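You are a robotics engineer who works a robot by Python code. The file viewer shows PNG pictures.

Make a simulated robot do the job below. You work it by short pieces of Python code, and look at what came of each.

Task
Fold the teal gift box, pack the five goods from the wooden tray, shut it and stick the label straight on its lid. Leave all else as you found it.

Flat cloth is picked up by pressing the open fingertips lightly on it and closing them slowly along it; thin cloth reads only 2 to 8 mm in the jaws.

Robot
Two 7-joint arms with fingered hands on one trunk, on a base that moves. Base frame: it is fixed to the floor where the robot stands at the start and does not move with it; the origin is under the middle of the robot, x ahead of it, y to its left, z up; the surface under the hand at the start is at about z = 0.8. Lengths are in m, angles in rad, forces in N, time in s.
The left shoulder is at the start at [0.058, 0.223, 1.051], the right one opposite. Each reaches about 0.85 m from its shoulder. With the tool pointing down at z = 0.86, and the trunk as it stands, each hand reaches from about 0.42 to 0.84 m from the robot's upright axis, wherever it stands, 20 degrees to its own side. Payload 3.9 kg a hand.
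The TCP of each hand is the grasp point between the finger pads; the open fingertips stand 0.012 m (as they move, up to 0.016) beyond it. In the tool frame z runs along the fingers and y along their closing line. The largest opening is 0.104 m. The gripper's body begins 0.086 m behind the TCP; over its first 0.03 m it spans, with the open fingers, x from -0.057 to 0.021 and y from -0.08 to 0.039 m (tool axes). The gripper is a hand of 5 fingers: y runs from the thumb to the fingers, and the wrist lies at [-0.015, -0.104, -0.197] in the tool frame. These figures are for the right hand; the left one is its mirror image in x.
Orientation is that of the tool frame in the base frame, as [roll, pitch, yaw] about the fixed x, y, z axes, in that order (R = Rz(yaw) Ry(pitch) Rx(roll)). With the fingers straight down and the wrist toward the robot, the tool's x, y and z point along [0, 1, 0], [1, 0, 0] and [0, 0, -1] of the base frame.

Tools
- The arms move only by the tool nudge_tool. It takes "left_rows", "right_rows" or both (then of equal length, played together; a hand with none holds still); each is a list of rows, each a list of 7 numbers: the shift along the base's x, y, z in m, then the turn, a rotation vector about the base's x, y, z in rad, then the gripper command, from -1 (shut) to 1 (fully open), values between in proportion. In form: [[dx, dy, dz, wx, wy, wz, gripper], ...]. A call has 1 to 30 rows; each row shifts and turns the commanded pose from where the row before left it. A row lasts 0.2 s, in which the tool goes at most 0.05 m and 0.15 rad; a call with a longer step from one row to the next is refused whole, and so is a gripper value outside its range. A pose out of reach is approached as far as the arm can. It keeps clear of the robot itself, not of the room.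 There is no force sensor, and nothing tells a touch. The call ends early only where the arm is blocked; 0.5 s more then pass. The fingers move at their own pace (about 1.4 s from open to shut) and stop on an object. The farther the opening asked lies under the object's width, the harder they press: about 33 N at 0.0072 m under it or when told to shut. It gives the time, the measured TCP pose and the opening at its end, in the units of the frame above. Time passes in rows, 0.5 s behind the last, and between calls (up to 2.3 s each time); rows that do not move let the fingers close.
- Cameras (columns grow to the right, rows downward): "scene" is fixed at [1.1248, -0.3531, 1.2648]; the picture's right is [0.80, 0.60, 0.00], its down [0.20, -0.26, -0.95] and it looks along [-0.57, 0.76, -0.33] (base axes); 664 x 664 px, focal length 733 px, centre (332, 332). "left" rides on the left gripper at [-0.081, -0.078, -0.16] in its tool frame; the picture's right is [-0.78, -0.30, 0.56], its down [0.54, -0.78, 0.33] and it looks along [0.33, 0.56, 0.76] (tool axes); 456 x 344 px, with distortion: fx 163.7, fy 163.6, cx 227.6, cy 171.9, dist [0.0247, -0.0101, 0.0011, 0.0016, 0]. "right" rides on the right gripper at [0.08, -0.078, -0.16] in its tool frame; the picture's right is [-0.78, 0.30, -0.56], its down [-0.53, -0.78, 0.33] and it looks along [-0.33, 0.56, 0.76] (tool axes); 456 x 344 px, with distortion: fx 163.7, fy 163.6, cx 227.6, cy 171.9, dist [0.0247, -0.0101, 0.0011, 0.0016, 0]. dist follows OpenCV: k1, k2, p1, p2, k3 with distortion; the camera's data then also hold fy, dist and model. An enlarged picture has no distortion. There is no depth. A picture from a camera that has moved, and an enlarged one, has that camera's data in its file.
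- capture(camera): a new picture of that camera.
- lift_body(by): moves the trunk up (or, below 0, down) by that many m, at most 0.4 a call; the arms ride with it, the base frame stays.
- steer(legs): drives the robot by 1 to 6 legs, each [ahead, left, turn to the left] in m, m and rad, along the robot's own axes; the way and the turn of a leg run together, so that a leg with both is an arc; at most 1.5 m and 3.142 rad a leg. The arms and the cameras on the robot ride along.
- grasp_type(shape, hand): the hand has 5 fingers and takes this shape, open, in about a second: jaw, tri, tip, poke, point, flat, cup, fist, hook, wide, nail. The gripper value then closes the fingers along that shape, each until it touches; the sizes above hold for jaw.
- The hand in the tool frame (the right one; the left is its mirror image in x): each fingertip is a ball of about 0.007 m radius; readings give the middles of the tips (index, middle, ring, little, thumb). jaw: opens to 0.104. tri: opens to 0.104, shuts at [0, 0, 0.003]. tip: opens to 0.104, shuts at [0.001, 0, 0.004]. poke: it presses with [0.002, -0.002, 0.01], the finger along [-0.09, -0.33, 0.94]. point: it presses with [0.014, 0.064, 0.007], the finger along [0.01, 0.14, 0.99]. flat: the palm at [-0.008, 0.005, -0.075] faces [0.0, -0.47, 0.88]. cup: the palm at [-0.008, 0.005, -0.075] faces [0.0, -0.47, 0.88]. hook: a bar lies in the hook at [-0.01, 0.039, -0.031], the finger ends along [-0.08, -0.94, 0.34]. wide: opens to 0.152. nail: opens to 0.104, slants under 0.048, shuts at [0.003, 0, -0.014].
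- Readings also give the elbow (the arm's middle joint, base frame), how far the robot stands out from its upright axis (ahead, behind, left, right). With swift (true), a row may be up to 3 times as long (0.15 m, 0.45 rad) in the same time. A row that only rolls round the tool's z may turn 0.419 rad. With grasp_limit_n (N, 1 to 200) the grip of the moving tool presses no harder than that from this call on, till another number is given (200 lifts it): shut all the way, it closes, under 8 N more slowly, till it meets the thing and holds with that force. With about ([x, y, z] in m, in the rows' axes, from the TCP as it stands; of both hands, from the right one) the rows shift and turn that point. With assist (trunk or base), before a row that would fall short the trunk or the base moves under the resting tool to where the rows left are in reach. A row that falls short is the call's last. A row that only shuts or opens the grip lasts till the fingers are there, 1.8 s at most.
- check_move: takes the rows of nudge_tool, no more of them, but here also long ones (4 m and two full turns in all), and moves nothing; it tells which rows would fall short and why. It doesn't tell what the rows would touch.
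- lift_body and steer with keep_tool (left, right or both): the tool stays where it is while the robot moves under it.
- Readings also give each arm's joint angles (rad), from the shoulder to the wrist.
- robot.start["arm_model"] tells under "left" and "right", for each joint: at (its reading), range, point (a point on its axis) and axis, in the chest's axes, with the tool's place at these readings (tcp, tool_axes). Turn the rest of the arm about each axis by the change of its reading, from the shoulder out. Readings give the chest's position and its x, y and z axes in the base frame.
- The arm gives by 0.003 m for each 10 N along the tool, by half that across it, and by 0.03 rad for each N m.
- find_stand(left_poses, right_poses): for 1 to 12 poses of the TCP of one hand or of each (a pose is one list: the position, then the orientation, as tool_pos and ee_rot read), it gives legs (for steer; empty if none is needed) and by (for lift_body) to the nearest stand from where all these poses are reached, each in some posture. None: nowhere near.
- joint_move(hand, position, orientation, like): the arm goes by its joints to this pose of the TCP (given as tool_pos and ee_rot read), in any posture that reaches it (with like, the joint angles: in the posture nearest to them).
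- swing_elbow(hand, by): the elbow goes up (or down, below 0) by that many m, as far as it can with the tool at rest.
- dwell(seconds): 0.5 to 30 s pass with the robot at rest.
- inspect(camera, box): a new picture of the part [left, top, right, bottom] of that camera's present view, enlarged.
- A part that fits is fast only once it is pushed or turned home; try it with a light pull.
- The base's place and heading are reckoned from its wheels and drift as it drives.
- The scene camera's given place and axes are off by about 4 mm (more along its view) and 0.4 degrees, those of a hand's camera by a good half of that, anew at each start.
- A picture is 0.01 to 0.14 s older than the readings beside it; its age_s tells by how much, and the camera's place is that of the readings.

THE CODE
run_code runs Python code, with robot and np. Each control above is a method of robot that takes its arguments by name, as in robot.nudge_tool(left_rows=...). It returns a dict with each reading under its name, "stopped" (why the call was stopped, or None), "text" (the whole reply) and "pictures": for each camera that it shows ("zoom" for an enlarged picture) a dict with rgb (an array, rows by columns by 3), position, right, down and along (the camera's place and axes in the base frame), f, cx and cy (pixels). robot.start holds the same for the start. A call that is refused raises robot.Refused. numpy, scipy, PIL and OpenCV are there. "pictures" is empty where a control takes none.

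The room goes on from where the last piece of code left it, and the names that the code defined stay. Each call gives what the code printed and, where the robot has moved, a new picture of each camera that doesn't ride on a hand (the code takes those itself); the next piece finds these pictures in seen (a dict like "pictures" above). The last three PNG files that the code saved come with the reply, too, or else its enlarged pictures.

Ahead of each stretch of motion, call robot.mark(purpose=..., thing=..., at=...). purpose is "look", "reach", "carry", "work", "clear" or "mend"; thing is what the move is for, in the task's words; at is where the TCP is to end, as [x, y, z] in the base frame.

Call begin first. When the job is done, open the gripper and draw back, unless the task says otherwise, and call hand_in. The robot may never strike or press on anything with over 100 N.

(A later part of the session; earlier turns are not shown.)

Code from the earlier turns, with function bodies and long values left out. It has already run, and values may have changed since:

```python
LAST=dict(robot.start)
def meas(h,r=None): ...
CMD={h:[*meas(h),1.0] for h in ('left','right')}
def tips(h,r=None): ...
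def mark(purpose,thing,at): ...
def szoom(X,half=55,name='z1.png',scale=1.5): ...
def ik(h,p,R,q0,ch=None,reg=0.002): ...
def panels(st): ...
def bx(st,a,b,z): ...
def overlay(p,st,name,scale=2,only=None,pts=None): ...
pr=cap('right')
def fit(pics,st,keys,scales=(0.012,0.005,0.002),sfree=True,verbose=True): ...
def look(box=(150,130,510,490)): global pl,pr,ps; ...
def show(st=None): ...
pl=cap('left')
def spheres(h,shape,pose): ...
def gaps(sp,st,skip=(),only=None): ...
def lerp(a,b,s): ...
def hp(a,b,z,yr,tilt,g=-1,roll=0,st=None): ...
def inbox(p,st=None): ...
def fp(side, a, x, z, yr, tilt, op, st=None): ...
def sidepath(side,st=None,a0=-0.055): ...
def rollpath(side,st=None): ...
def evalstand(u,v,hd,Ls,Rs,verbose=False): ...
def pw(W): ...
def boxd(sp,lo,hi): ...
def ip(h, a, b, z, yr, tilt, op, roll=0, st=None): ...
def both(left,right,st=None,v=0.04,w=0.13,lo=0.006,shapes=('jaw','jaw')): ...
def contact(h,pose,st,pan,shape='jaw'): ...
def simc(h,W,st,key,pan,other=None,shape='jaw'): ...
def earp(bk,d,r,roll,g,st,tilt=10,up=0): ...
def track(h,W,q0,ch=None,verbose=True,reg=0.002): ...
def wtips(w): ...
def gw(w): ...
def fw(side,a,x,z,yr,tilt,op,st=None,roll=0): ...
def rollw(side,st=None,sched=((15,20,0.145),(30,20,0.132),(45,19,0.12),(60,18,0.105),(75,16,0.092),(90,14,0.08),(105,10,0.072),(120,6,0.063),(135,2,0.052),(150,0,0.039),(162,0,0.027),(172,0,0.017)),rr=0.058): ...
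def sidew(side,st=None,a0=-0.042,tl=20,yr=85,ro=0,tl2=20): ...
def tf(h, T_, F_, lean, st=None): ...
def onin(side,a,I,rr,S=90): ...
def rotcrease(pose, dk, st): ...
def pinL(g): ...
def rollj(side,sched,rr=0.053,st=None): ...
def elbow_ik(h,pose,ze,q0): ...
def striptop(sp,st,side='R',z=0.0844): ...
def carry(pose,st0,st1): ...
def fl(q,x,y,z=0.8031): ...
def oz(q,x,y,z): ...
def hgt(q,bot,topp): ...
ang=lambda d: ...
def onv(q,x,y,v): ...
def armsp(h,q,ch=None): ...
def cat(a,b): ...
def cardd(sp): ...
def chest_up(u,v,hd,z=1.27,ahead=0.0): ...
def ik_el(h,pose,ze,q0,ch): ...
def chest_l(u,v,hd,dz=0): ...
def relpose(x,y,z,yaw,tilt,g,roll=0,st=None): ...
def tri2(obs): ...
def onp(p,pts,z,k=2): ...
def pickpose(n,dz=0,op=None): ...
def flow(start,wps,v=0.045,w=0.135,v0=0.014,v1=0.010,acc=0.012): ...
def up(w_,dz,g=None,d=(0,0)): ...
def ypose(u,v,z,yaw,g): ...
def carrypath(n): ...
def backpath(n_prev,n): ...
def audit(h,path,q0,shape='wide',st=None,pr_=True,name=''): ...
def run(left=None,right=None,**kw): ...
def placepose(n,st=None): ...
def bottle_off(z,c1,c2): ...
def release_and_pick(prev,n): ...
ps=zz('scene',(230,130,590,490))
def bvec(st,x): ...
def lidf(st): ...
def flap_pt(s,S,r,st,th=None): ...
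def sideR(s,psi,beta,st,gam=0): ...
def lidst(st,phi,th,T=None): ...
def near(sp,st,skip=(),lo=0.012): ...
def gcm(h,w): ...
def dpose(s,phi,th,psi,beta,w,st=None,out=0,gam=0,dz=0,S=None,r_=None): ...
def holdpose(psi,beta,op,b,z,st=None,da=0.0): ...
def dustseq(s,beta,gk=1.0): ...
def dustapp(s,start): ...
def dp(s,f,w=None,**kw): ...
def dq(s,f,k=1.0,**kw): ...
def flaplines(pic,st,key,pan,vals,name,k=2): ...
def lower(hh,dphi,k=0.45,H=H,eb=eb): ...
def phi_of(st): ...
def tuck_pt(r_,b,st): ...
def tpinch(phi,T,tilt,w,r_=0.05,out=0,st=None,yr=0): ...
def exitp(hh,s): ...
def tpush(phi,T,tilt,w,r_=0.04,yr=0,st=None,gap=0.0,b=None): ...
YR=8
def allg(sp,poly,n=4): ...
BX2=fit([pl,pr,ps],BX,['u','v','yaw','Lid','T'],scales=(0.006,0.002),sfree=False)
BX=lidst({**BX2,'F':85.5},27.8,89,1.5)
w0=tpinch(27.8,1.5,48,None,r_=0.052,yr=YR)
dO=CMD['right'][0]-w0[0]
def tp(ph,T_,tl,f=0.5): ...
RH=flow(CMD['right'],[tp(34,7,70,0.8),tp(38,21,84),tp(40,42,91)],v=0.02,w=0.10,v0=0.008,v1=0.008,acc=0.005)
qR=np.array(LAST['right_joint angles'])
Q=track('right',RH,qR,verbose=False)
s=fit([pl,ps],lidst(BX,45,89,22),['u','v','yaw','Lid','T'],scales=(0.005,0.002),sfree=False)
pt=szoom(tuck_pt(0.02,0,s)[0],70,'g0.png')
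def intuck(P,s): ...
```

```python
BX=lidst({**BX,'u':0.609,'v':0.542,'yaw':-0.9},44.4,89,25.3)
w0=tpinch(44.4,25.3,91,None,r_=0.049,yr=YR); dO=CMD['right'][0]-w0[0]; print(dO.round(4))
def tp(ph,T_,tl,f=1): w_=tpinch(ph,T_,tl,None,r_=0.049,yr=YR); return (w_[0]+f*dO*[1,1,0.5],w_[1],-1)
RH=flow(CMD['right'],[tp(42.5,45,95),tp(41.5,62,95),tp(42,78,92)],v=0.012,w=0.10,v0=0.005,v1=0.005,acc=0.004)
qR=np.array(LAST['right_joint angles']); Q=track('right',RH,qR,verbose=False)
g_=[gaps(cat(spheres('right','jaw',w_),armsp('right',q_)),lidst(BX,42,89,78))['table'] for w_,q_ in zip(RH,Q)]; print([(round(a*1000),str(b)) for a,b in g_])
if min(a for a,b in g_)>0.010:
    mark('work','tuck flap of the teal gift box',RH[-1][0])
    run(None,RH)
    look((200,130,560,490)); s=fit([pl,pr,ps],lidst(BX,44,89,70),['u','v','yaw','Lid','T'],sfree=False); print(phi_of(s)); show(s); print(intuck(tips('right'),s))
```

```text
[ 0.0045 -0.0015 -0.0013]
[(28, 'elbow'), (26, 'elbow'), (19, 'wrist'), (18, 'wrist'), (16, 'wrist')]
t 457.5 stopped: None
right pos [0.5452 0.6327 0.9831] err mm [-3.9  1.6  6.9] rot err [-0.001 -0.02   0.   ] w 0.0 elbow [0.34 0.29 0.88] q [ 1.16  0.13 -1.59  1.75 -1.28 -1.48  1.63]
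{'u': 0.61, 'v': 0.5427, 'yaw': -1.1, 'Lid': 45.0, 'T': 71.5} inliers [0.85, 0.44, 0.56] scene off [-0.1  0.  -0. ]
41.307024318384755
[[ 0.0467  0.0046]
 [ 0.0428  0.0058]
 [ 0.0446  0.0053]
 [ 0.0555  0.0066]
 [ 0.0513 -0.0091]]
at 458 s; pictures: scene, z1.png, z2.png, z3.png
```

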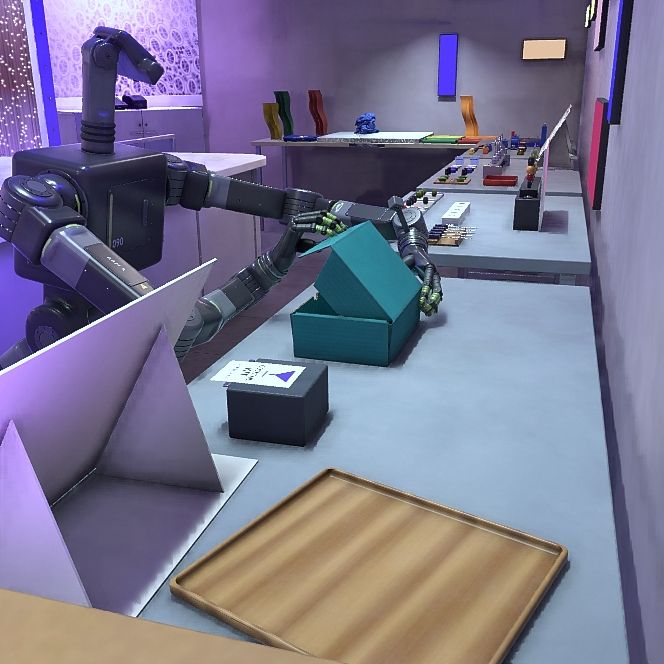

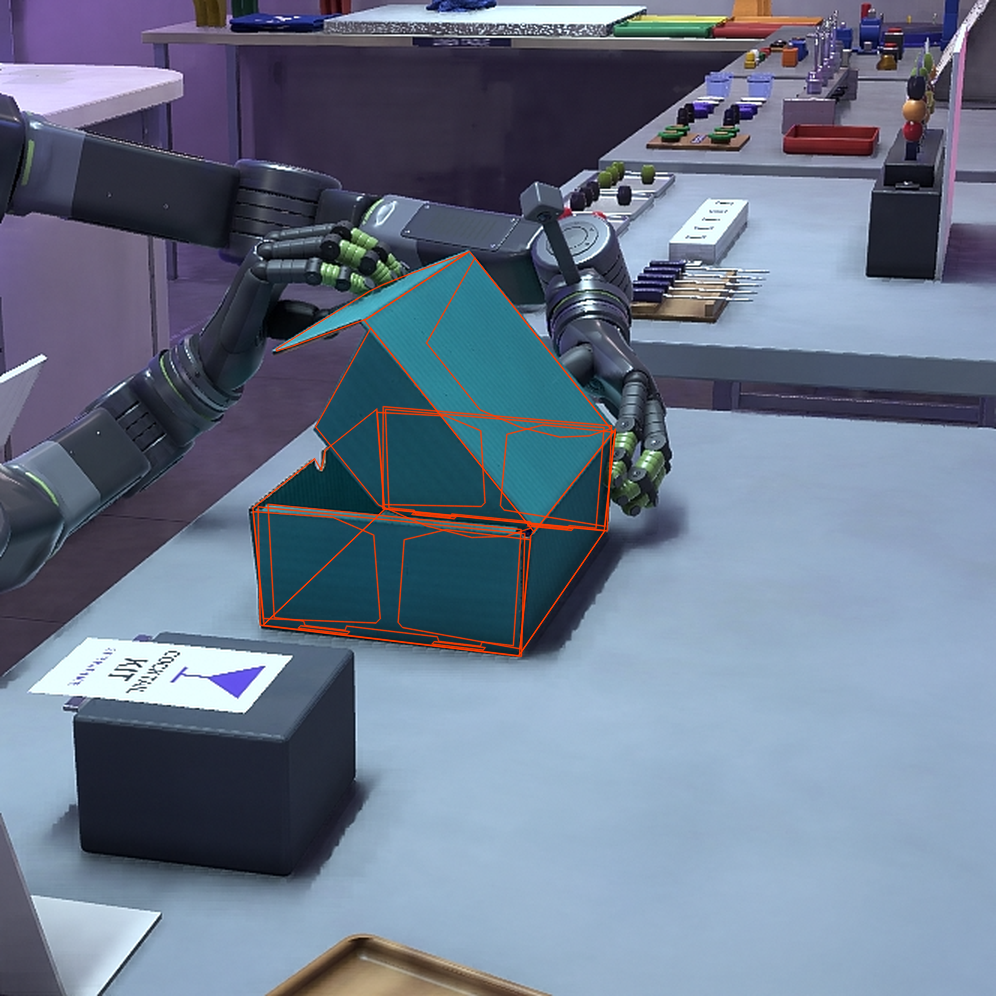

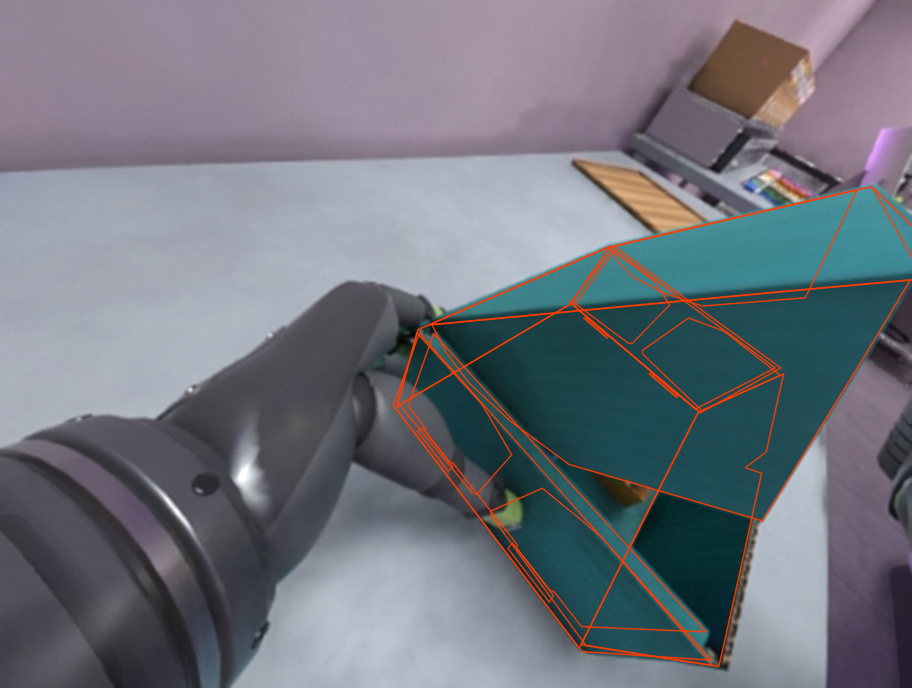

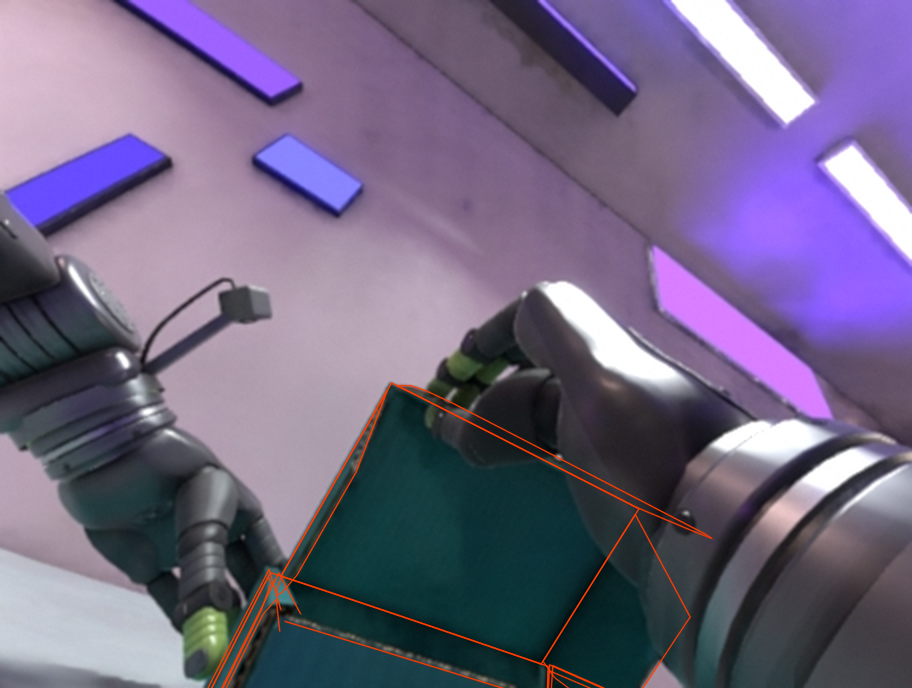

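```python
BX=lidst({**BX,'u':0.610,'v':0.5425,'yaw':-1.0},41.3,89,71.5)
def tq(ph,T_,tl,w,ff=0.005):
    r_=0.0435-0.007*np.radians(ph+T_-tl-21)
    return tpush(ph,T_,tl,w,r_,YR,gap=-ff,b=0.0915)
w0=tq(41.3,71.5,92,0.0,0.009); print((CMD['right'][0]-w0[0]).round(4))
KS=[(42,75,88,0.016,0.008),(44,81,84,0.034,0.007),(48,90,79,0.052,0.006),(53,97,75,0.06,0.006),(58,100,73,0.06,0.006)]
KS2=[(63,100.5,71,0.06,0.006),(68,100,69,0.06,0.005),(72,98,66,0.06,0.004)]
q=np.array(LAST['right_joint angles'])
for k in KS+KS2:
    w_=tq(*k); w1=tq(*k[:4],0.0)
    for _ in range(3): q,e=ik('right',w_[0],w_[1],q,None,0.002)
    s=lidst(BX,k[0],89,k[1]); sp=spheres('right','jaw',w1); tip=tuck_pt(0.072,0,s)[0]
    print(k[:2],inbox(w_[0]).round(3),'tip',inbox(tip)[[0,2]].round(3),round(e,3),near(cat(spheres('right','jaw',w_),armsp('right',q)),s,skip=('tuck',),lo=0.03),{a:b for a,b in allg(sp,panels(s)['tuck'],9).items() if a in('tt','th','t0','t1','t2','palm')})
```

```text
[ 0.0015 -0.0034 -0.0019]
(42, 75) [-0.064  0.091  0.968] tip [-0.085  0.969] 0.0 {'dustL': (25, 'tt'), 'table': (21, 'elbow')} {'t1': 0, 't0': 1, 't2': 2, 'tt': 8, 'th': 10}
(44, 81) [-0.067  0.09   0.952] tip [-0.084  0.956] 0.0 {'front': (28, 'th'), 'dustL': (24, 'tt'), 'table': (19, 'elbow')} {'t1': 0, 't0': 2, 't2': 2, 'tt': 17}
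(48, 90) [-0.072  0.09   0.93 ] tip [-0.081  0.936] 0.0 {'front': (6, 'tt'), 'dustL': (25, 't0'), 'inL': (27, 'tt'), 'table': (18, 'elbow')} {'t1': 0, 't0': 2, 't2': 2, 'tt': 26}
(53, 97) [-0.077  0.09   0.913] tip [-0.078  0.916] 0.0 {'front': (-8, 'tt'), 'lid': (27, 'f1'), 'dustL': (21, 't0'), 'inL': (24, 'tt'), 'table': (17, 'elbow')} {'t1': 0, 't2': 2, 't0': 3, 'tt': 30}
(58, 100) [-0.081  0.089  0.9  ] tip [-0.077  0.9  ] 0.0 {'front': (-9, 'tt'), 'lid': (22, 'f1'), 'dustL': (20, 't0'), 'inL': (26, 'tt'), 'table': (18, 'elbow')} {'t1': 0, 't2': 2, 't0': 3, 'tt': 29}
(63, 100.5) [-0.086  0.089  0.888] tip [-0.077  0.885] 0.0 {'front': (-2, 'tt'), 'lid': (19, 'f1'), 'dustL': (20, 't0'), 'inL': (28, 'tt'), 'table': (19, 'elbow')} {'t1': 0, 't2': 2, 't0': 3, 'tt': 31}
(68, 100) [-0.091  0.089  0.875] tip [-0.078  0.871] 0.0 {'front': (6, 'tt'), 'lid': (17, 'f1'), 'dustL': (20, 't0'), 'inL': (29, 't0'), 'table': (21, 'elbow')} {'t1': 0, 't2': 2, 't0': 3, 'tt': 33}
(72, 98) [-0.097  0.089  0.866] tip [-0.079  0.859] 0.0 {'base': (29, 'tt'), 'front': (13, 't0'), 'lid': (16, 'f1'), 'dustL': (22, 't0'), 'outL': (28, 't0'), 'inL': (22, 't0'), 'table': (21, 'tt')} {'t1': 0, 't2': 1, 't0': 3, 'tt': 35}
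at 458 s; pictures: none, as the robot has not moved
```

```python
def test(KK):
    q=np.array(LAST['right_joint angles']); KK=np.array(KK,float)
    for x in np.arange(0,len(KK)-0.99,0.5):
        k=[np.interp(x,np.arange(len(KK)),KK[:,j]) for j in range(5)]
        w_=tq(*k); w1=tq(*k[:4],0.0)
        for _ in range(3): q,e=ik('right',w_[0],w_[1],q,None,0.002)
        s=lidst(BX,k[0],89,k[1]); sp=spheres('right','jaw',w1); tip=tuck_pt(0.072,0,s)[0]
        print(np.round(k[:3]),inbox(w_[0]).round(3),'tip',inbox(tip)[[0,2]].round(3),round(e,3),near(cat(spheres('right','jaw',w_),armsp('right',q)),s,skip=('tuck',),lo=0.017),{a:b for a,b in allg(sp,panels(s)['tuck'],12).items() if a in('tt','th','t0','t1','t2','f0','f1','palm')})
KS=[(42,75,86,0.016,0.008),(45,81,77,0.032,0.007),(50,88,68,0.046,0.006),(55.5,95,62,0.054,0.006),(60,100,59,0.056,0.006)]
KS2=[(64,100.5,58,0.056,0.006),(68,100,57,0.056,0.005),(72,98,56,0.056,0.004)]
test(KS+KS2)
```

```text
[42. 75. 86.] [-0.065  0.091  0.968] tip [-0.085  0.969] 0.0 {} {'t1': 0, 't0': 1, 't2': 2, 'tt': 7, 'th': 9, 'f0': 16, 'f1': 17, 'palm': 47}
[44. 78. 82.] [-0.067  0.09   0.96 ] tip [-0.085  0.961] 0.0 {} {'t1': 0, 't0': 1, 't2': 2, 'tt': 9, 'th': 13, 'f0': 17, 'f1': 18, 'palm': 50}
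[45. 81. 77.] [-0.07   0.09   0.952] tip [-0.085  0.953] 0.0 {} {'t1': 0, 't0': 2, 't2': 2, 'tt': 11, 'f1': 18, 'f0': 18, 'th': 18, 'palm': 53}
[48. 84. 72.] [-0.075  0.09   0.942] tip [-0.085  0.942] 0.0 {} {'t1': 0, 't0': 2, 't2': 2, 'tt': 13, 'f1': 17, 'f0': 18, 'th': 23, 'palm': 58}
[50. 88. 68.] [-0.08   0.089  0.932] tip [-0.084  0.932] 0.0 {'front': (13, 'tt')} {'t1': 0, 't0': 2, 't2': 2, 'tt': 16, 'f1': 17, 'f0': 19, 'th': 29, 'palm': 63}
[53. 92. 65.] [-0.083  0.089  0.923] tip [-0.083  0.92 ] 0.0 {'front': (4, 'tt')} {'t1': 0, 't2': 2, 't0': 2, 'f1': 16, 'f0': 19, 'tt': 19, 'th': 34, 'palm': 68}
[56. 95. 62.] [-0.086  0.089  0.915] tip [-0.081  0.91 ] 0.0 {'front': (1, 'tt'), 'table': (17, 'elbow')} {'t1': 0, 't2': 2, 't0': 3, 'f1': 14, 'f0': 18, 'tt': 24, 'th': 40, 'palm': 71}
[58. 98. 60.] [-0.088  0.088  0.909] tip [-0.08   0.902] 0.0 {'front': (3, 'tt'), 'table': (17, 'elbow')} {'t1': 0, 't2': 2, 't0': 3, 'f1': 13, 'f0': 18, 'tt': 27, 'th': 43, 'palm': 72}
[ 60. 100.  59.] [-0.089  0.088  0.903] tip [-0.077  0.894] 0.0 {'front': (6, 'tt'), 'lid': (15, 'f1'), 'table': (17, 'elbow')} {'t1': 0, 't2': 2, 't0': 3, 'f1': 11, 'f0': 17, 'tt': 30, 'th': 47, 'palm': 73}
[ 62. 100.  58.] [-0.091  0.088  0.898] tip [-0.078  0.888] 0.0 {'front': (8, 'tt'), 'lid': (14, 'f1')} {'t1': 0, 't2': 1, 't0': 3, 'f1': 11, 'f0': 17, 'tt': 31, 'th': 49, 'palm': 72}
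[ 64. 100.  58.] [-0.092  0.088  0.893] tip [-0.077  0.882] 0.0 {'front': (11, 'tt'), 'lid': (13, 'f1')} {'t1': 0, 't2': 1, 't0': 3, 'f1': 10, 'f0': 16, 'tt': 33, 'th': 51, 'palm': 72}
[ 66. 100.  58.] [-0.094  0.088  0.888] tip [-0.078  0.876] 0.0 {'front': (13, 'tt'), 'lid': (12, 'f1')} {'t1': 0, 't2': 1, 't0': 3, 'f1': 9, 'f0': 16, 'tt': 34, 'th': 52, 'palm': 72}
[ 68. 100.  57.] [-0.096  0.088  0.883] tip [-0.078  0.871] 0.0 {'front': (16, 'tt'), 'lid': (12, 'f1')} {'t1': 0, 't2': 1, 't0': 3, 'f1': 9, 'f0': 15, 'tt': 35, 'th': 54, 'palm': 71}
[70. 99. 56.] [-0.099  0.088  0.878] tip [-0.079  0.865] 0.0 {'lid': (11, 'f1')} {'t1': 0, 't2': 1, 't0': 3, 'f1': 8, 'f0': 15, 'tt': 36, 'th': 55, 'palm': 71}
[72. 98. 56.] [-0.101  0.088  0.873] tip [-0.079  0.859] 0.0 {'front': (15, 't0'), 'lid': (11, 'f1')} {'t1': 0, 't2': 1, 't0': 3, 'f1': 8, 'f0': 15, 'tt': 37, 'th': 56, 'palm': 70}
at 458 s; pictures: none, as the robot has not moved
```

```python
KS=[(42,75,85,0.016,0.008),(45,80,75,0.033,0.007),(50,86,65,0.050,0.006),(56,92,60,0.061,0.006),(60.5,99,59,0.062,0.006)]
RH=flow(CMD['right'],[tq(*k) for k in KS],v=0.012,w=0.09,v0=0.004,v1=0.004,acc=0.004)
qR=np.array(LAST['right_joint angles']); Q=track('right',RH,qR,verbose=False)
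G_=[gaps(cat(spheres('right','jaw',w_),armsp('right',q_)),BX) for w_,q_ in zip(RH,Q)]
fr=[round(g['front'][0]*1000) for g in G_]; tb=[round(g['table'][0]*1000) for g in G_]; print(len(RH),fr,tb,np.round(np.diff([w_[2] for w_ in RH])*0.052,3))
if min(fr)>=5 and min(tb)>10:
    mark('work','tuck flap of the teal gift box',RH[-1][0])
    run(None,RH)
    look((200,130,560,490)); s=fit([pl,pr,ps],lidst(BX,60,89,97),['u','v','yaw','Lid','T'],sfree=False); print(phi_of(s)); show(s); print(intuck(tips('right'),s))
```

```text
10 [54, 49, 42, 35, 27, 15, 6, 7, 10, 11] [23, 22, 21, 20, 19, 18, 17, 17, 17, 17] [0.009 0.009 0.008 0.008 0.008 0.006 0.006 0.001 0.   ]
t 460.0 stopped: None
right pos [0.5167 0.6341 0.9008] err mm [-3.1  1.8  1.8] rot err [-0.001 -0.014  0.002] w 0.0645 elbow [0.32 0.3  0.85] q [ 1.03  0.12 -1.47  1.99 -0.78 -1.55  1.31]
{'u': 0.6074, 'v': 0.5434, 'yaw': -1.0, 'Lid': 57.6, 'T': 59.2} inliers [0.89, 0.64, 0.6] scene off [-0.   0.  -0.2]
53.877432778021394
[[ 0.043  -0.03  ]
 [ 0.0352 -0.025 ]
 [ 0.04   -0.0277]
 [ 0.0439 -0.0189]
 [ 0.1042 -0.0757]]
at 460 s; pictures: scene, z1.png, z2.png, z3.png
```

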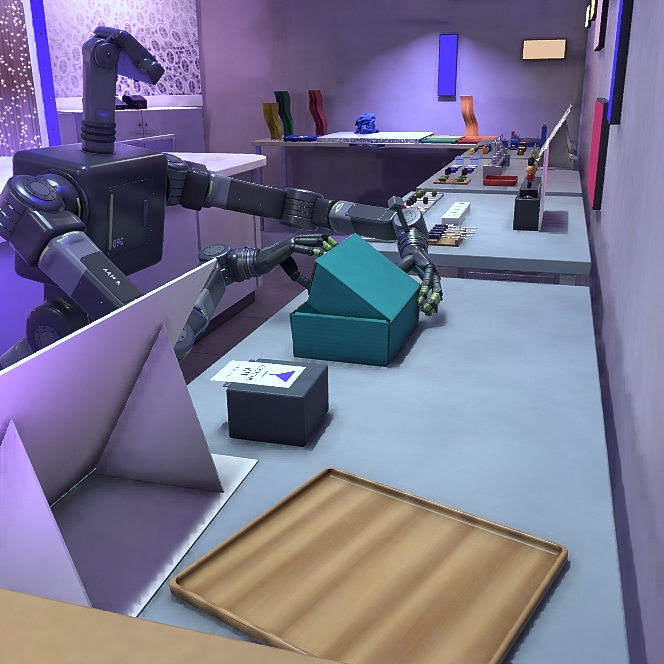

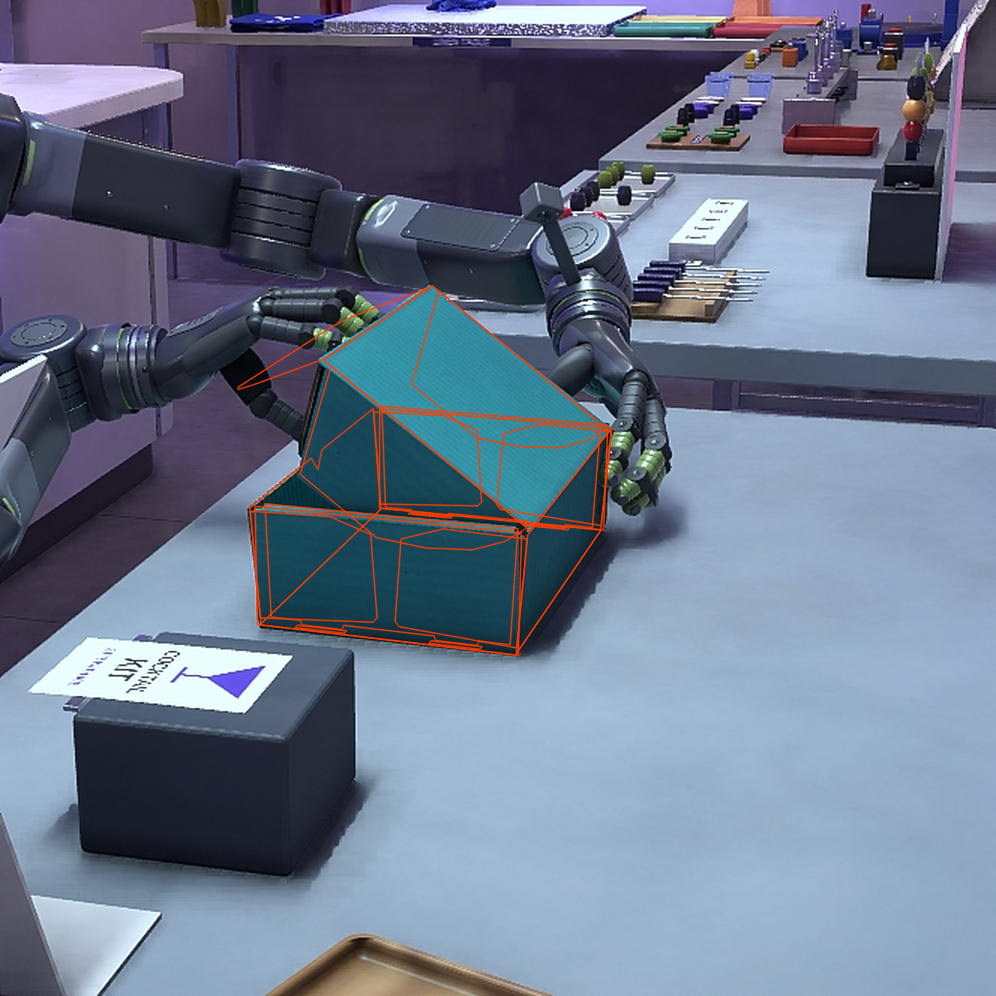

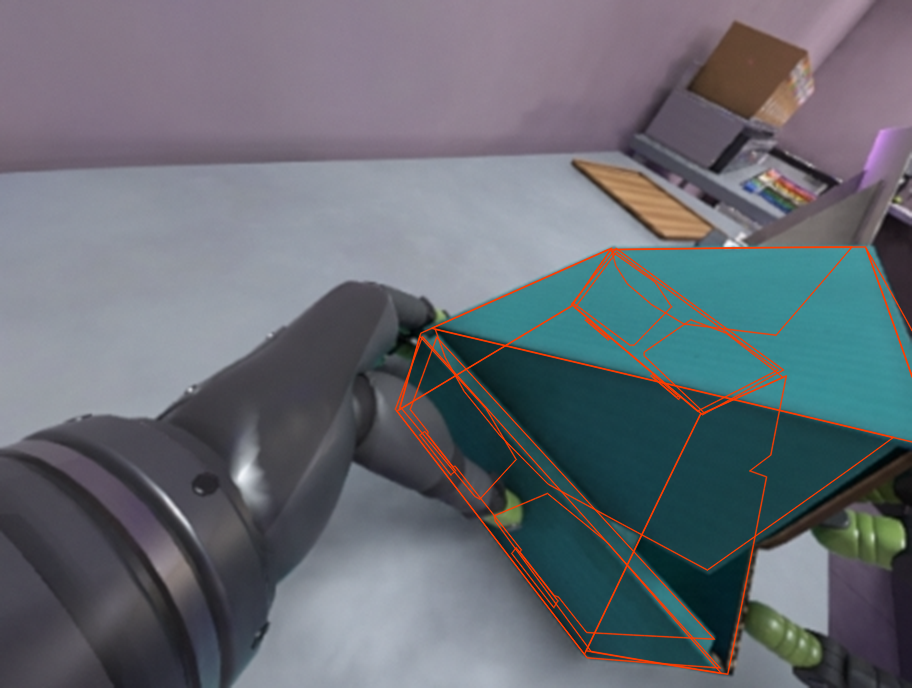

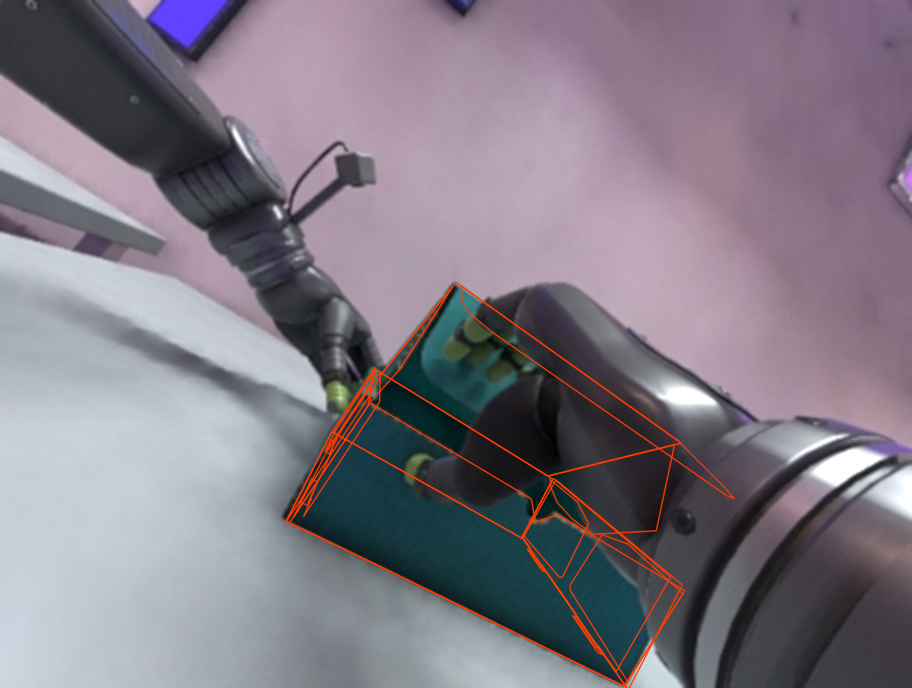

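```python
s0=dict(s); s0.update(u=0.6092,v=0.5428)
s0=fit([pl,pr,ps],lidst(s0,54,89,108),['u','v','yaw','Lid','Bk','F'],scales=(0.004,0.002),sfree=False); print(phi_of(s0))
for T_ in (100,104,108,112): print(T_,intuck(tips('right'),{**s0,'T':T_})[:4].tolist(),inbox(tuck_pt(0.072,0,{**s0,'T':T_})[0]))
s0['T']=108
pt=szoom(tuck_pt(0.05,-0.08,s0)[0],50,'g0.png'); overlay(pt,s0,'g1.png',1.5); overlay(pl,s0,'g2.png'); overlay(pr,s0,'g3.png')
print(inbox(tips('right'),s0).round(3))
```

```text
{'u': 0.6084, 'v': 0.5437, 'yaw': -1.0, 'Lid': 55.6, 'Bk': 87.9, 'F': 85.5} inliers [0.89, 0.64, 0.61] scene off [-0.  0. -0.]
53.4933357568311
100 [[0.0528, 0.0041], [0.0436, 0.0028], [0.049, 0.0038], [0.0463, 0.013]] [-0.0786  0.0012  0.9129]
104 [[0.0524, 0.0077], [0.0433, 0.0058], [0.0487, 0.0072], [0.0453, 0.0162]] [-0.074   0.0012  0.9108]
108 [[0.0517, 0.0114], [0.0428, 0.0088], [0.048, 0.0106], [0.044, 0.0194]] [-0.0693  0.0012  0.909 ]
112 [[0.0508, 0.0149], [0.0421, 0.0118], [0.0472, 0.0139], [0.0426, 0.0224]] [-0.0645  0.0012  0.9076]
[[-0.072  0.098  0.932]
 [-0.067  0.082  0.94 ]
 [-0.07   0.065  0.935]
 [-0.077  0.048  0.942]
 [-0.11   0.086  0.866]]
at 460 s; pictures: g1.png, g2.png, g3.png
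```

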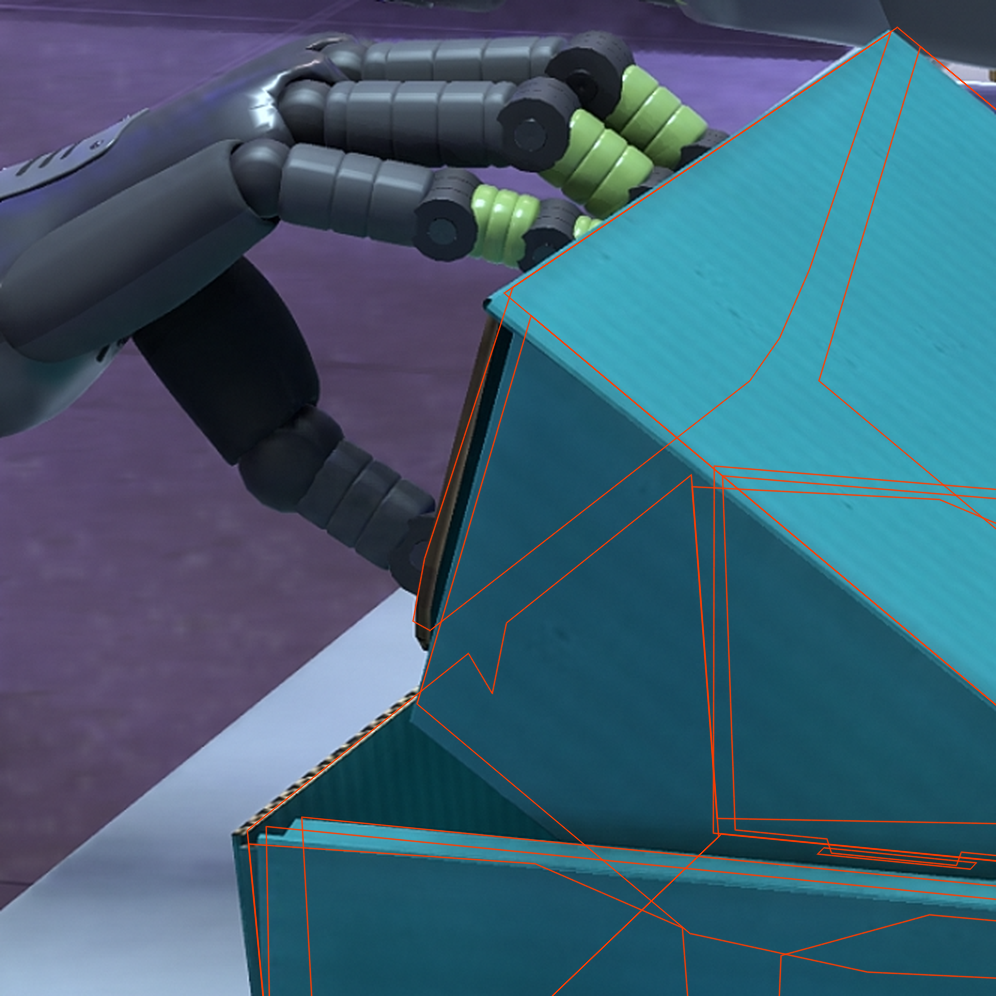

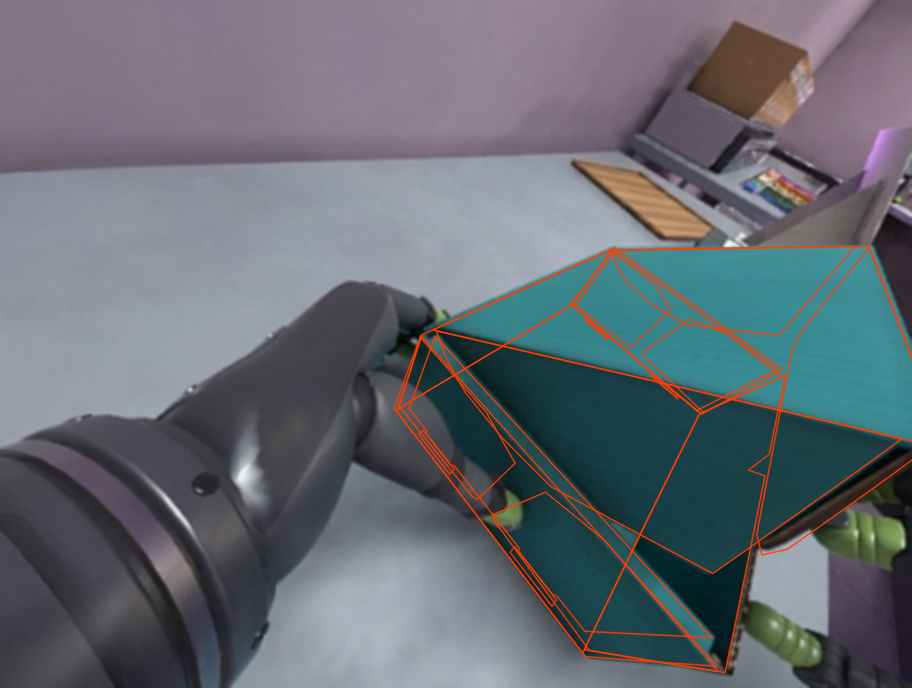

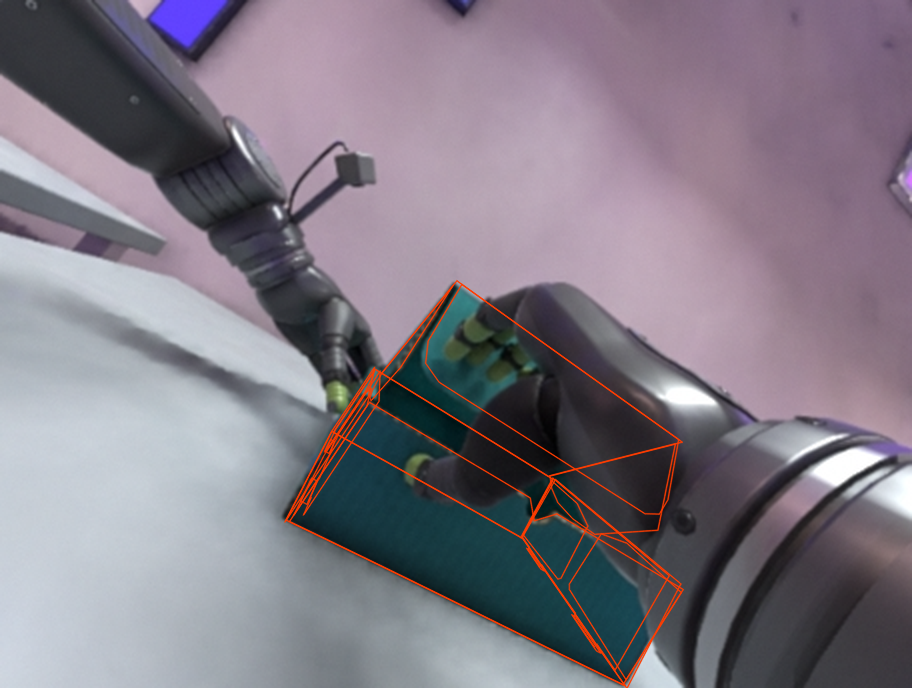

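```python
BX=lidst({**s0,'u':0.609,'v':0.543,'Bk':87.3},54,89,108.5)
def lidpt(s_,b,st): H,es,ef,eb=lidf(st); return H+s_*es+b*eb,-ef
def stub(phi,s_,b,psi,beta,gap,op=0.008,st=None):
    st=lidst(st or BX,phi,89); p,n=lidpt(s_,b,st); R_=sideR(1,psi,beta,st)
    w_=(p+0.03*n-R_@np.array([0,-0.008-op/2,0.003]),R_,gw(op))
    d=gaps(spheres('left','wide',w_),st,only=('lid',))['lid'][0]
    return (w_[0]-(d-gap)*n,R_,gw(op))
qL=np.array(LAST['left_joint angles'])
for psi,beta in [(-25,60),(-20,75),(-10,80)]:
    q=qL.copy()
    for ph in (54,72,90):
        w_=stub(ph,0.068,0.08,psi,beta,0)
        for _ in range(6): q,e=ik('left',w_[0],w_[1],q,None,0.002)
        s=lidst(BX,ph,89,90); print(psi,beta,ph,inbox(w_[0]).round(3),q.round(2),round(e,3),allg(spheres('left','wide',w_),panels(s)['lid'],5))
print(inbox(tips('left')).round(3), inbox(CMD['left'][0]), inbox(meas('left')[0]))
```

```text
-25 60 54 [0.05  0.076 0.93 ] [ 1.71  0.63 -1.41  1.28  1.83 -0.96  0.32] 0.0 {'tt': 0, 'th': 8, 't1': 11, 't2': 12, 't0': 14}
-25 60 72 [0.038 0.076 0.913] [ 1.69  0.67 -1.43  1.35  1.8  -0.91  0.36] 0.0 {'tt': 0, 't2': 1, 't1': 3, 't3': 7, 't0': 9}
-25 60 90 [0.031 0.076 0.902] [ 1.67  0.69 -1.44  1.39  1.79 -0.89  0.37] 0.0 {'t2': 0, 't3': 3, 't1': 5, 'tt': 10, 'f2': 10}
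-20 75 54 [0.05  0.077 0.93 ] [ 1.77  0.6  -1.44  1.41  1.47 -1.04  0.59] 0.0 {'tt': 0, 'th': 8, 't1': 13, 't0': 13, 't2': 17}
-20 75 72 [0.038 0.077 0.913] [ 1.75  0.63 -1.46  1.48  1.43 -1.02  0.64] 0.0 {'tt': 0, 't1': 6, 't2': 7, 't0': 8, 'th': 14}
-20 75 90 [0.031 0.077 0.895] [ 1.72  0.65 -1.47  1.52  1.4  -0.99  0.67] 0.0 {'t2': 0, 't1': 0, 'tt': 3, 't0': 5, 't3': 8}
-10 80 54 [0.05  0.078 0.93 ] [ 1.78  0.57 -1.43  1.48  1.24 -1.17  0.86] 0.0 {'tt': 0, 'th': 8, 't1': 13, 't0': 14, 't2': 17}
-10 80 72 [0.038 0.078 0.913] [ 1.75  0.6  -1.44  1.55  1.21 -1.15  0.91] 0.0 {'tt': 0, 't1': 6, 't0': 8, 't2': 9, 'th': 14}
-10 80 90 [0.032 0.078 0.894] [ 1.72  0.62 -1.46  1.59  1.17 -1.13  0.95] 0.0 {'t1': 0, 't2': 1, 'tt': 1, 't0': 3, 't3': 11}
[[ 0.093  0.09   0.853]
 [ 0.102  0.097  0.839]
 [ 0.107  0.108  0.828]
 [ 0.116  0.131  0.826]
 [-0.005  0.14   0.85 ]] [0.0475 0.1182 0.8474] [0.0484 0.1178 0.8507]
at 460 s; pictures: none, as the robot has not moved
```

```python
PS,BE=-15,76
c=CMD['left']
w1=(c[0]+bvec(BX,[0.005,0.008,0.035]),sideR(1,-25,43,BX),gw(0.10))
w2=(bx(BX,0.055,0.128,0.935),sideR(1,-22,58,BX),gw(0.075))
w3=(bx(BX,0.060,0.098,0.953),sideR(1,-18,70,BX),gw(0.032))
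w4=stub(53.5,0.066,0.08,PS,BE,0.010); w5=stub(53.5,0.066,0.08,PS,BE,-0.002)
LH=[tuple(c[:3])+(1,)]*2+flow(c,[w1,w2,w3,w4,w5],v=0.026,w=0.13,v0=0.012,v1=0.004,acc=0.006)
for i,w_ in enumerate(LH):
    lagged=(w_[0],w_[1],LH[max(i-1,0)][2])
    print(inbox(w_[0]).round(3),round(w_[2],2),near(spheres('left','wide',w_),BX,lo=0.01),near(spheres('left','wide',lagged),BX,lo=0.004))
def mat(ph,T_,r_=0.048,st=None):
    p,n=tuck_pt(r_,0.08,lidst(st or BX,ph,89,T_)); return p+0.0085*n
cr=CMD['right']; m0=mat(54,108.5)
RH=[(cr[0]+mat(54,T_)-m0,cr[1],cr[2],1) for T_ in (103,96,91,89)]
print([inbox(w_[0]).round(3) for w_ in RH])
audit('left',LH,qL,'wide',name='L')
```

```text
[0.048 0.118 0.847] 0.32 {'back': (2, 't0'), 'lid': (5, 'f0'), 'dustL': (7, 'f0'), 'outL': (2, 'tt'), 'inL': (9, 'tt')} {'back': (2, 't0'), 'outL': (2, 'tt')}
[0.048 0.118 0.847] 0.32 {'back': (2, 't0'), 'lid': (5, 'f0'), 'dustL': (7, 'f0'), 'outL': (2, 'tt'), 'inL': (9, 'tt')} {'back': (2, 't0'), 'outL': (2, 'tt')}
[0.05  0.122 0.861] 0.32 {'back': (4, 't0'), 'lid': (8, 'f0'), 'outL': (6, 'tt')} {'back': (4, 't0')}
[0.052 0.126 0.882] 0.32 {'back': (6, 't0'), 'lid': (6, 't0'), 'outL': (10, 'tt')} {}
[0.054 0.127 0.907] 0.17 {} {}
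[0.055 0.128 0.931] 0.02 {} {}
[0.058 0.118 0.946] -0.28 {'lid': (8, 'tt'), 'dustL': (8, 'tt')} {}
[0.06  0.097 0.953] -0.59 {} {}
[0.059 0.081 0.944] -0.8 {} {}
[0.056 0.078 0.933] -0.89 {'lid': (5, 'tt')} {'lid': (3, 'tt')}
[0.051 0.078 0.928] -0.89 {'lid': (-1, 'tt')} {'lid': (-1, 'tt')}
[array([-0.095,  0.088,  0.901]), array([-0.1  ,  0.088,  0.905]), array([-0.103,  0.088,  0.908]), array([-0.104,  0.088,  0.909])]
L 11 rows err 0.000 dq 0.16 [ 1.87  0.6  -1.6   1.45  1.46 -0.98  0.75] elb [0.37 0.93 1.09] {'back': (2, 't0'), 'lid': (-1, 'tt'), 'earFL': (4, 'tt'), 'earBL': (3, 'f0'), 'dustL': (7, 'f0'), 'outL': (2, 'tt'), 'inL': (9, 'tt')}
at 460 s; pictures: none, as the robot has not moved
```

```python
w2=up(w2,0.004); w3=up(w3,0.002)
LH=[tuple(c[:3])+(1,)]*2+flow(c,[w1,w2,w3,w4,w5],v=0.026,w=0.13,v0=0.012,v1=0.004,acc=0.006)
mark('reach','lid of the teal gift box',w5[0])
run(LH,RH)
def estT(s,lo=40,hi=125):
    Ts=np.arange(lo,hi,0.25); P=tips('right')[:4]; d=[abs(intuck(P,{**s,'T':t})[:,1].min()-0.0078) for t in Ts]; return float(Ts[int(np.argmin(d))])
look((200,130,560,490)); s=fit([pl,pr,ps],lidst(BX,53,89,90),['u','v','yaw','Lid'],sfree=False); s['T']=estT(s); print(phi_of(s),s['T']); show(s); print(intuck(tips('right'),s)[:4].tolist())
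```

```text
t 463.1 stopped: None
left pos [0.6588 0.618  0.9282] err mm [-2.8 -1.7  0.1] rot err [0.005 0.008 0.002] w 0.0351 elbow [0.37 0.93 1.1 ] q [ 1.9   0.6  -1.63  1.45  1.47 -0.98  0.76]
right pos [0.5063 0.6345 0.9088] err mm [-0.3  2.  -0.2] rot err [-0.004 -0.002 -0.002] w 0.0606 elbow [0.32 0.29 0.85] q [ 1.04  0.11 -1.48  2.03 -0.76 -1.6   1.28]
{'u': 0.613, 'v': 0.5427, 'yaw': -3.0, 'Lid': 56.9} inliers [0.58, 0.61, 0.68] scene off [-0.3 -0.   0. ]
54.167634724474205 84.75
[[0.0567, 0.0101], [0.0565, 0.0077], [0.0523, 0.0101], [0.0515, 0.0193]]
at 464 s; pictures: scene, z1.png, z2.png, z3.png
```

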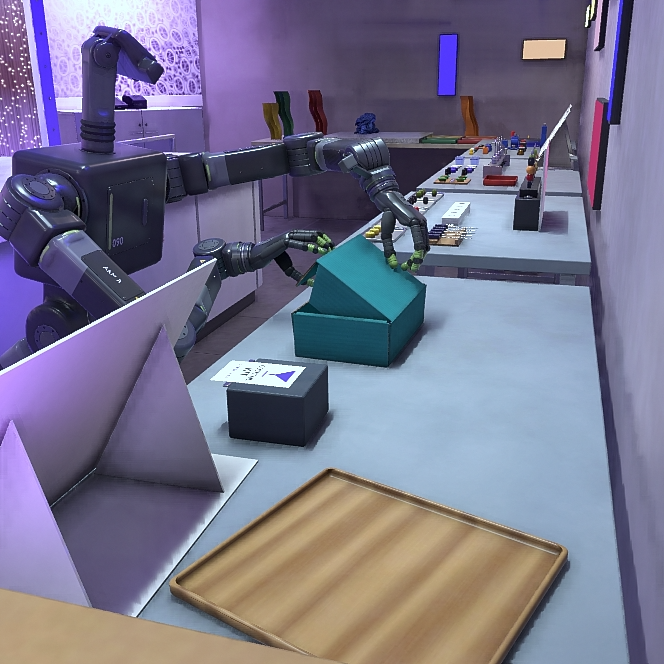

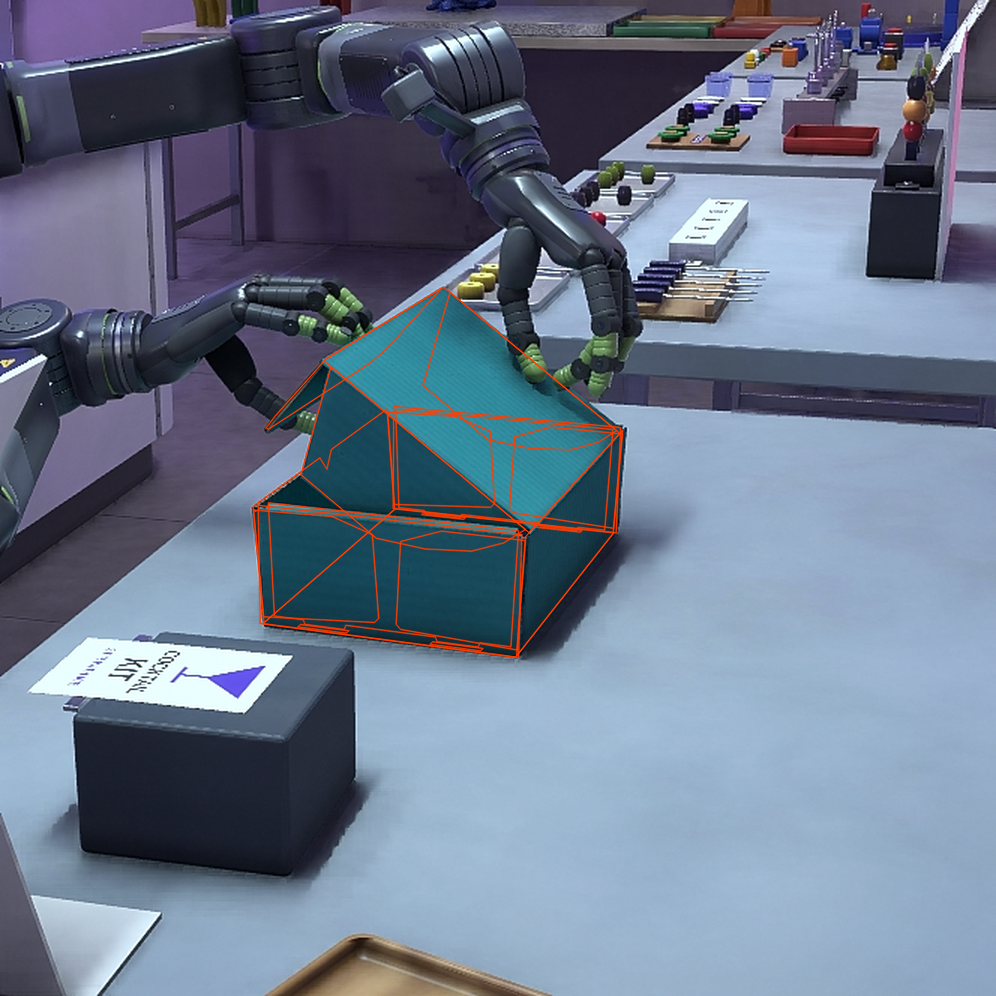

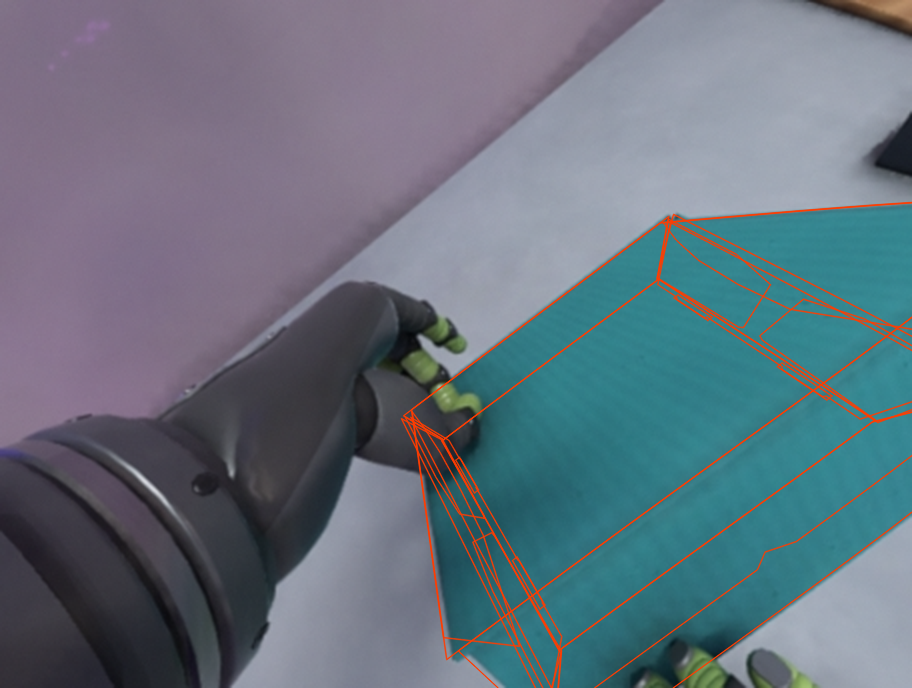

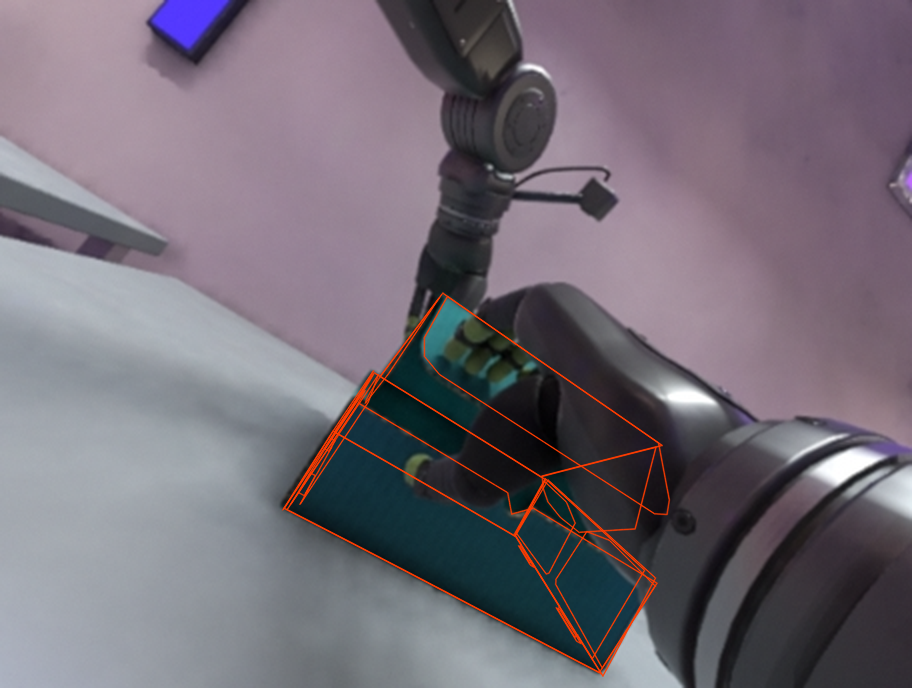

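```python
BX=s
def inlid(P,s):
    H,es,ef,eb=lidf(s); return np.c_[(P-H)@es,(P-H)@eb,-(P-H)@ef].round(4)
print(inlid(tips('left'),BX)); m=meas('left'); print(((tips('left')-m[0])@m[1]).round(3)); print(inbox(tips('right')).round(3))
pt=szoom(tips('left')[4],40,'g1.png')
```

```text
[[0.028  0.0614 0.0348]
 [0.0543 0.0856 0.0135]
 [0.0359 0.0987 0.025 ]
 [0.0365 0.1147 0.0347]
 [0.0721 0.0791 0.0096]]
[[-0.005  0.046  0.005]
 [ 0.011  0.008  0.003]
 [ 0.029  0.026  0.   ]
 [ 0.043  0.028 -0.012]
 [-0.    -0.007 -0.001]]
[[-0.09   0.096  0.94 ]
 [-0.088  0.08   0.938]
 [-0.087  0.063  0.943]
 [-0.094  0.046  0.95 ]
 [-0.129  0.083  0.874]]
at 464 s; pictures: g1.png
```

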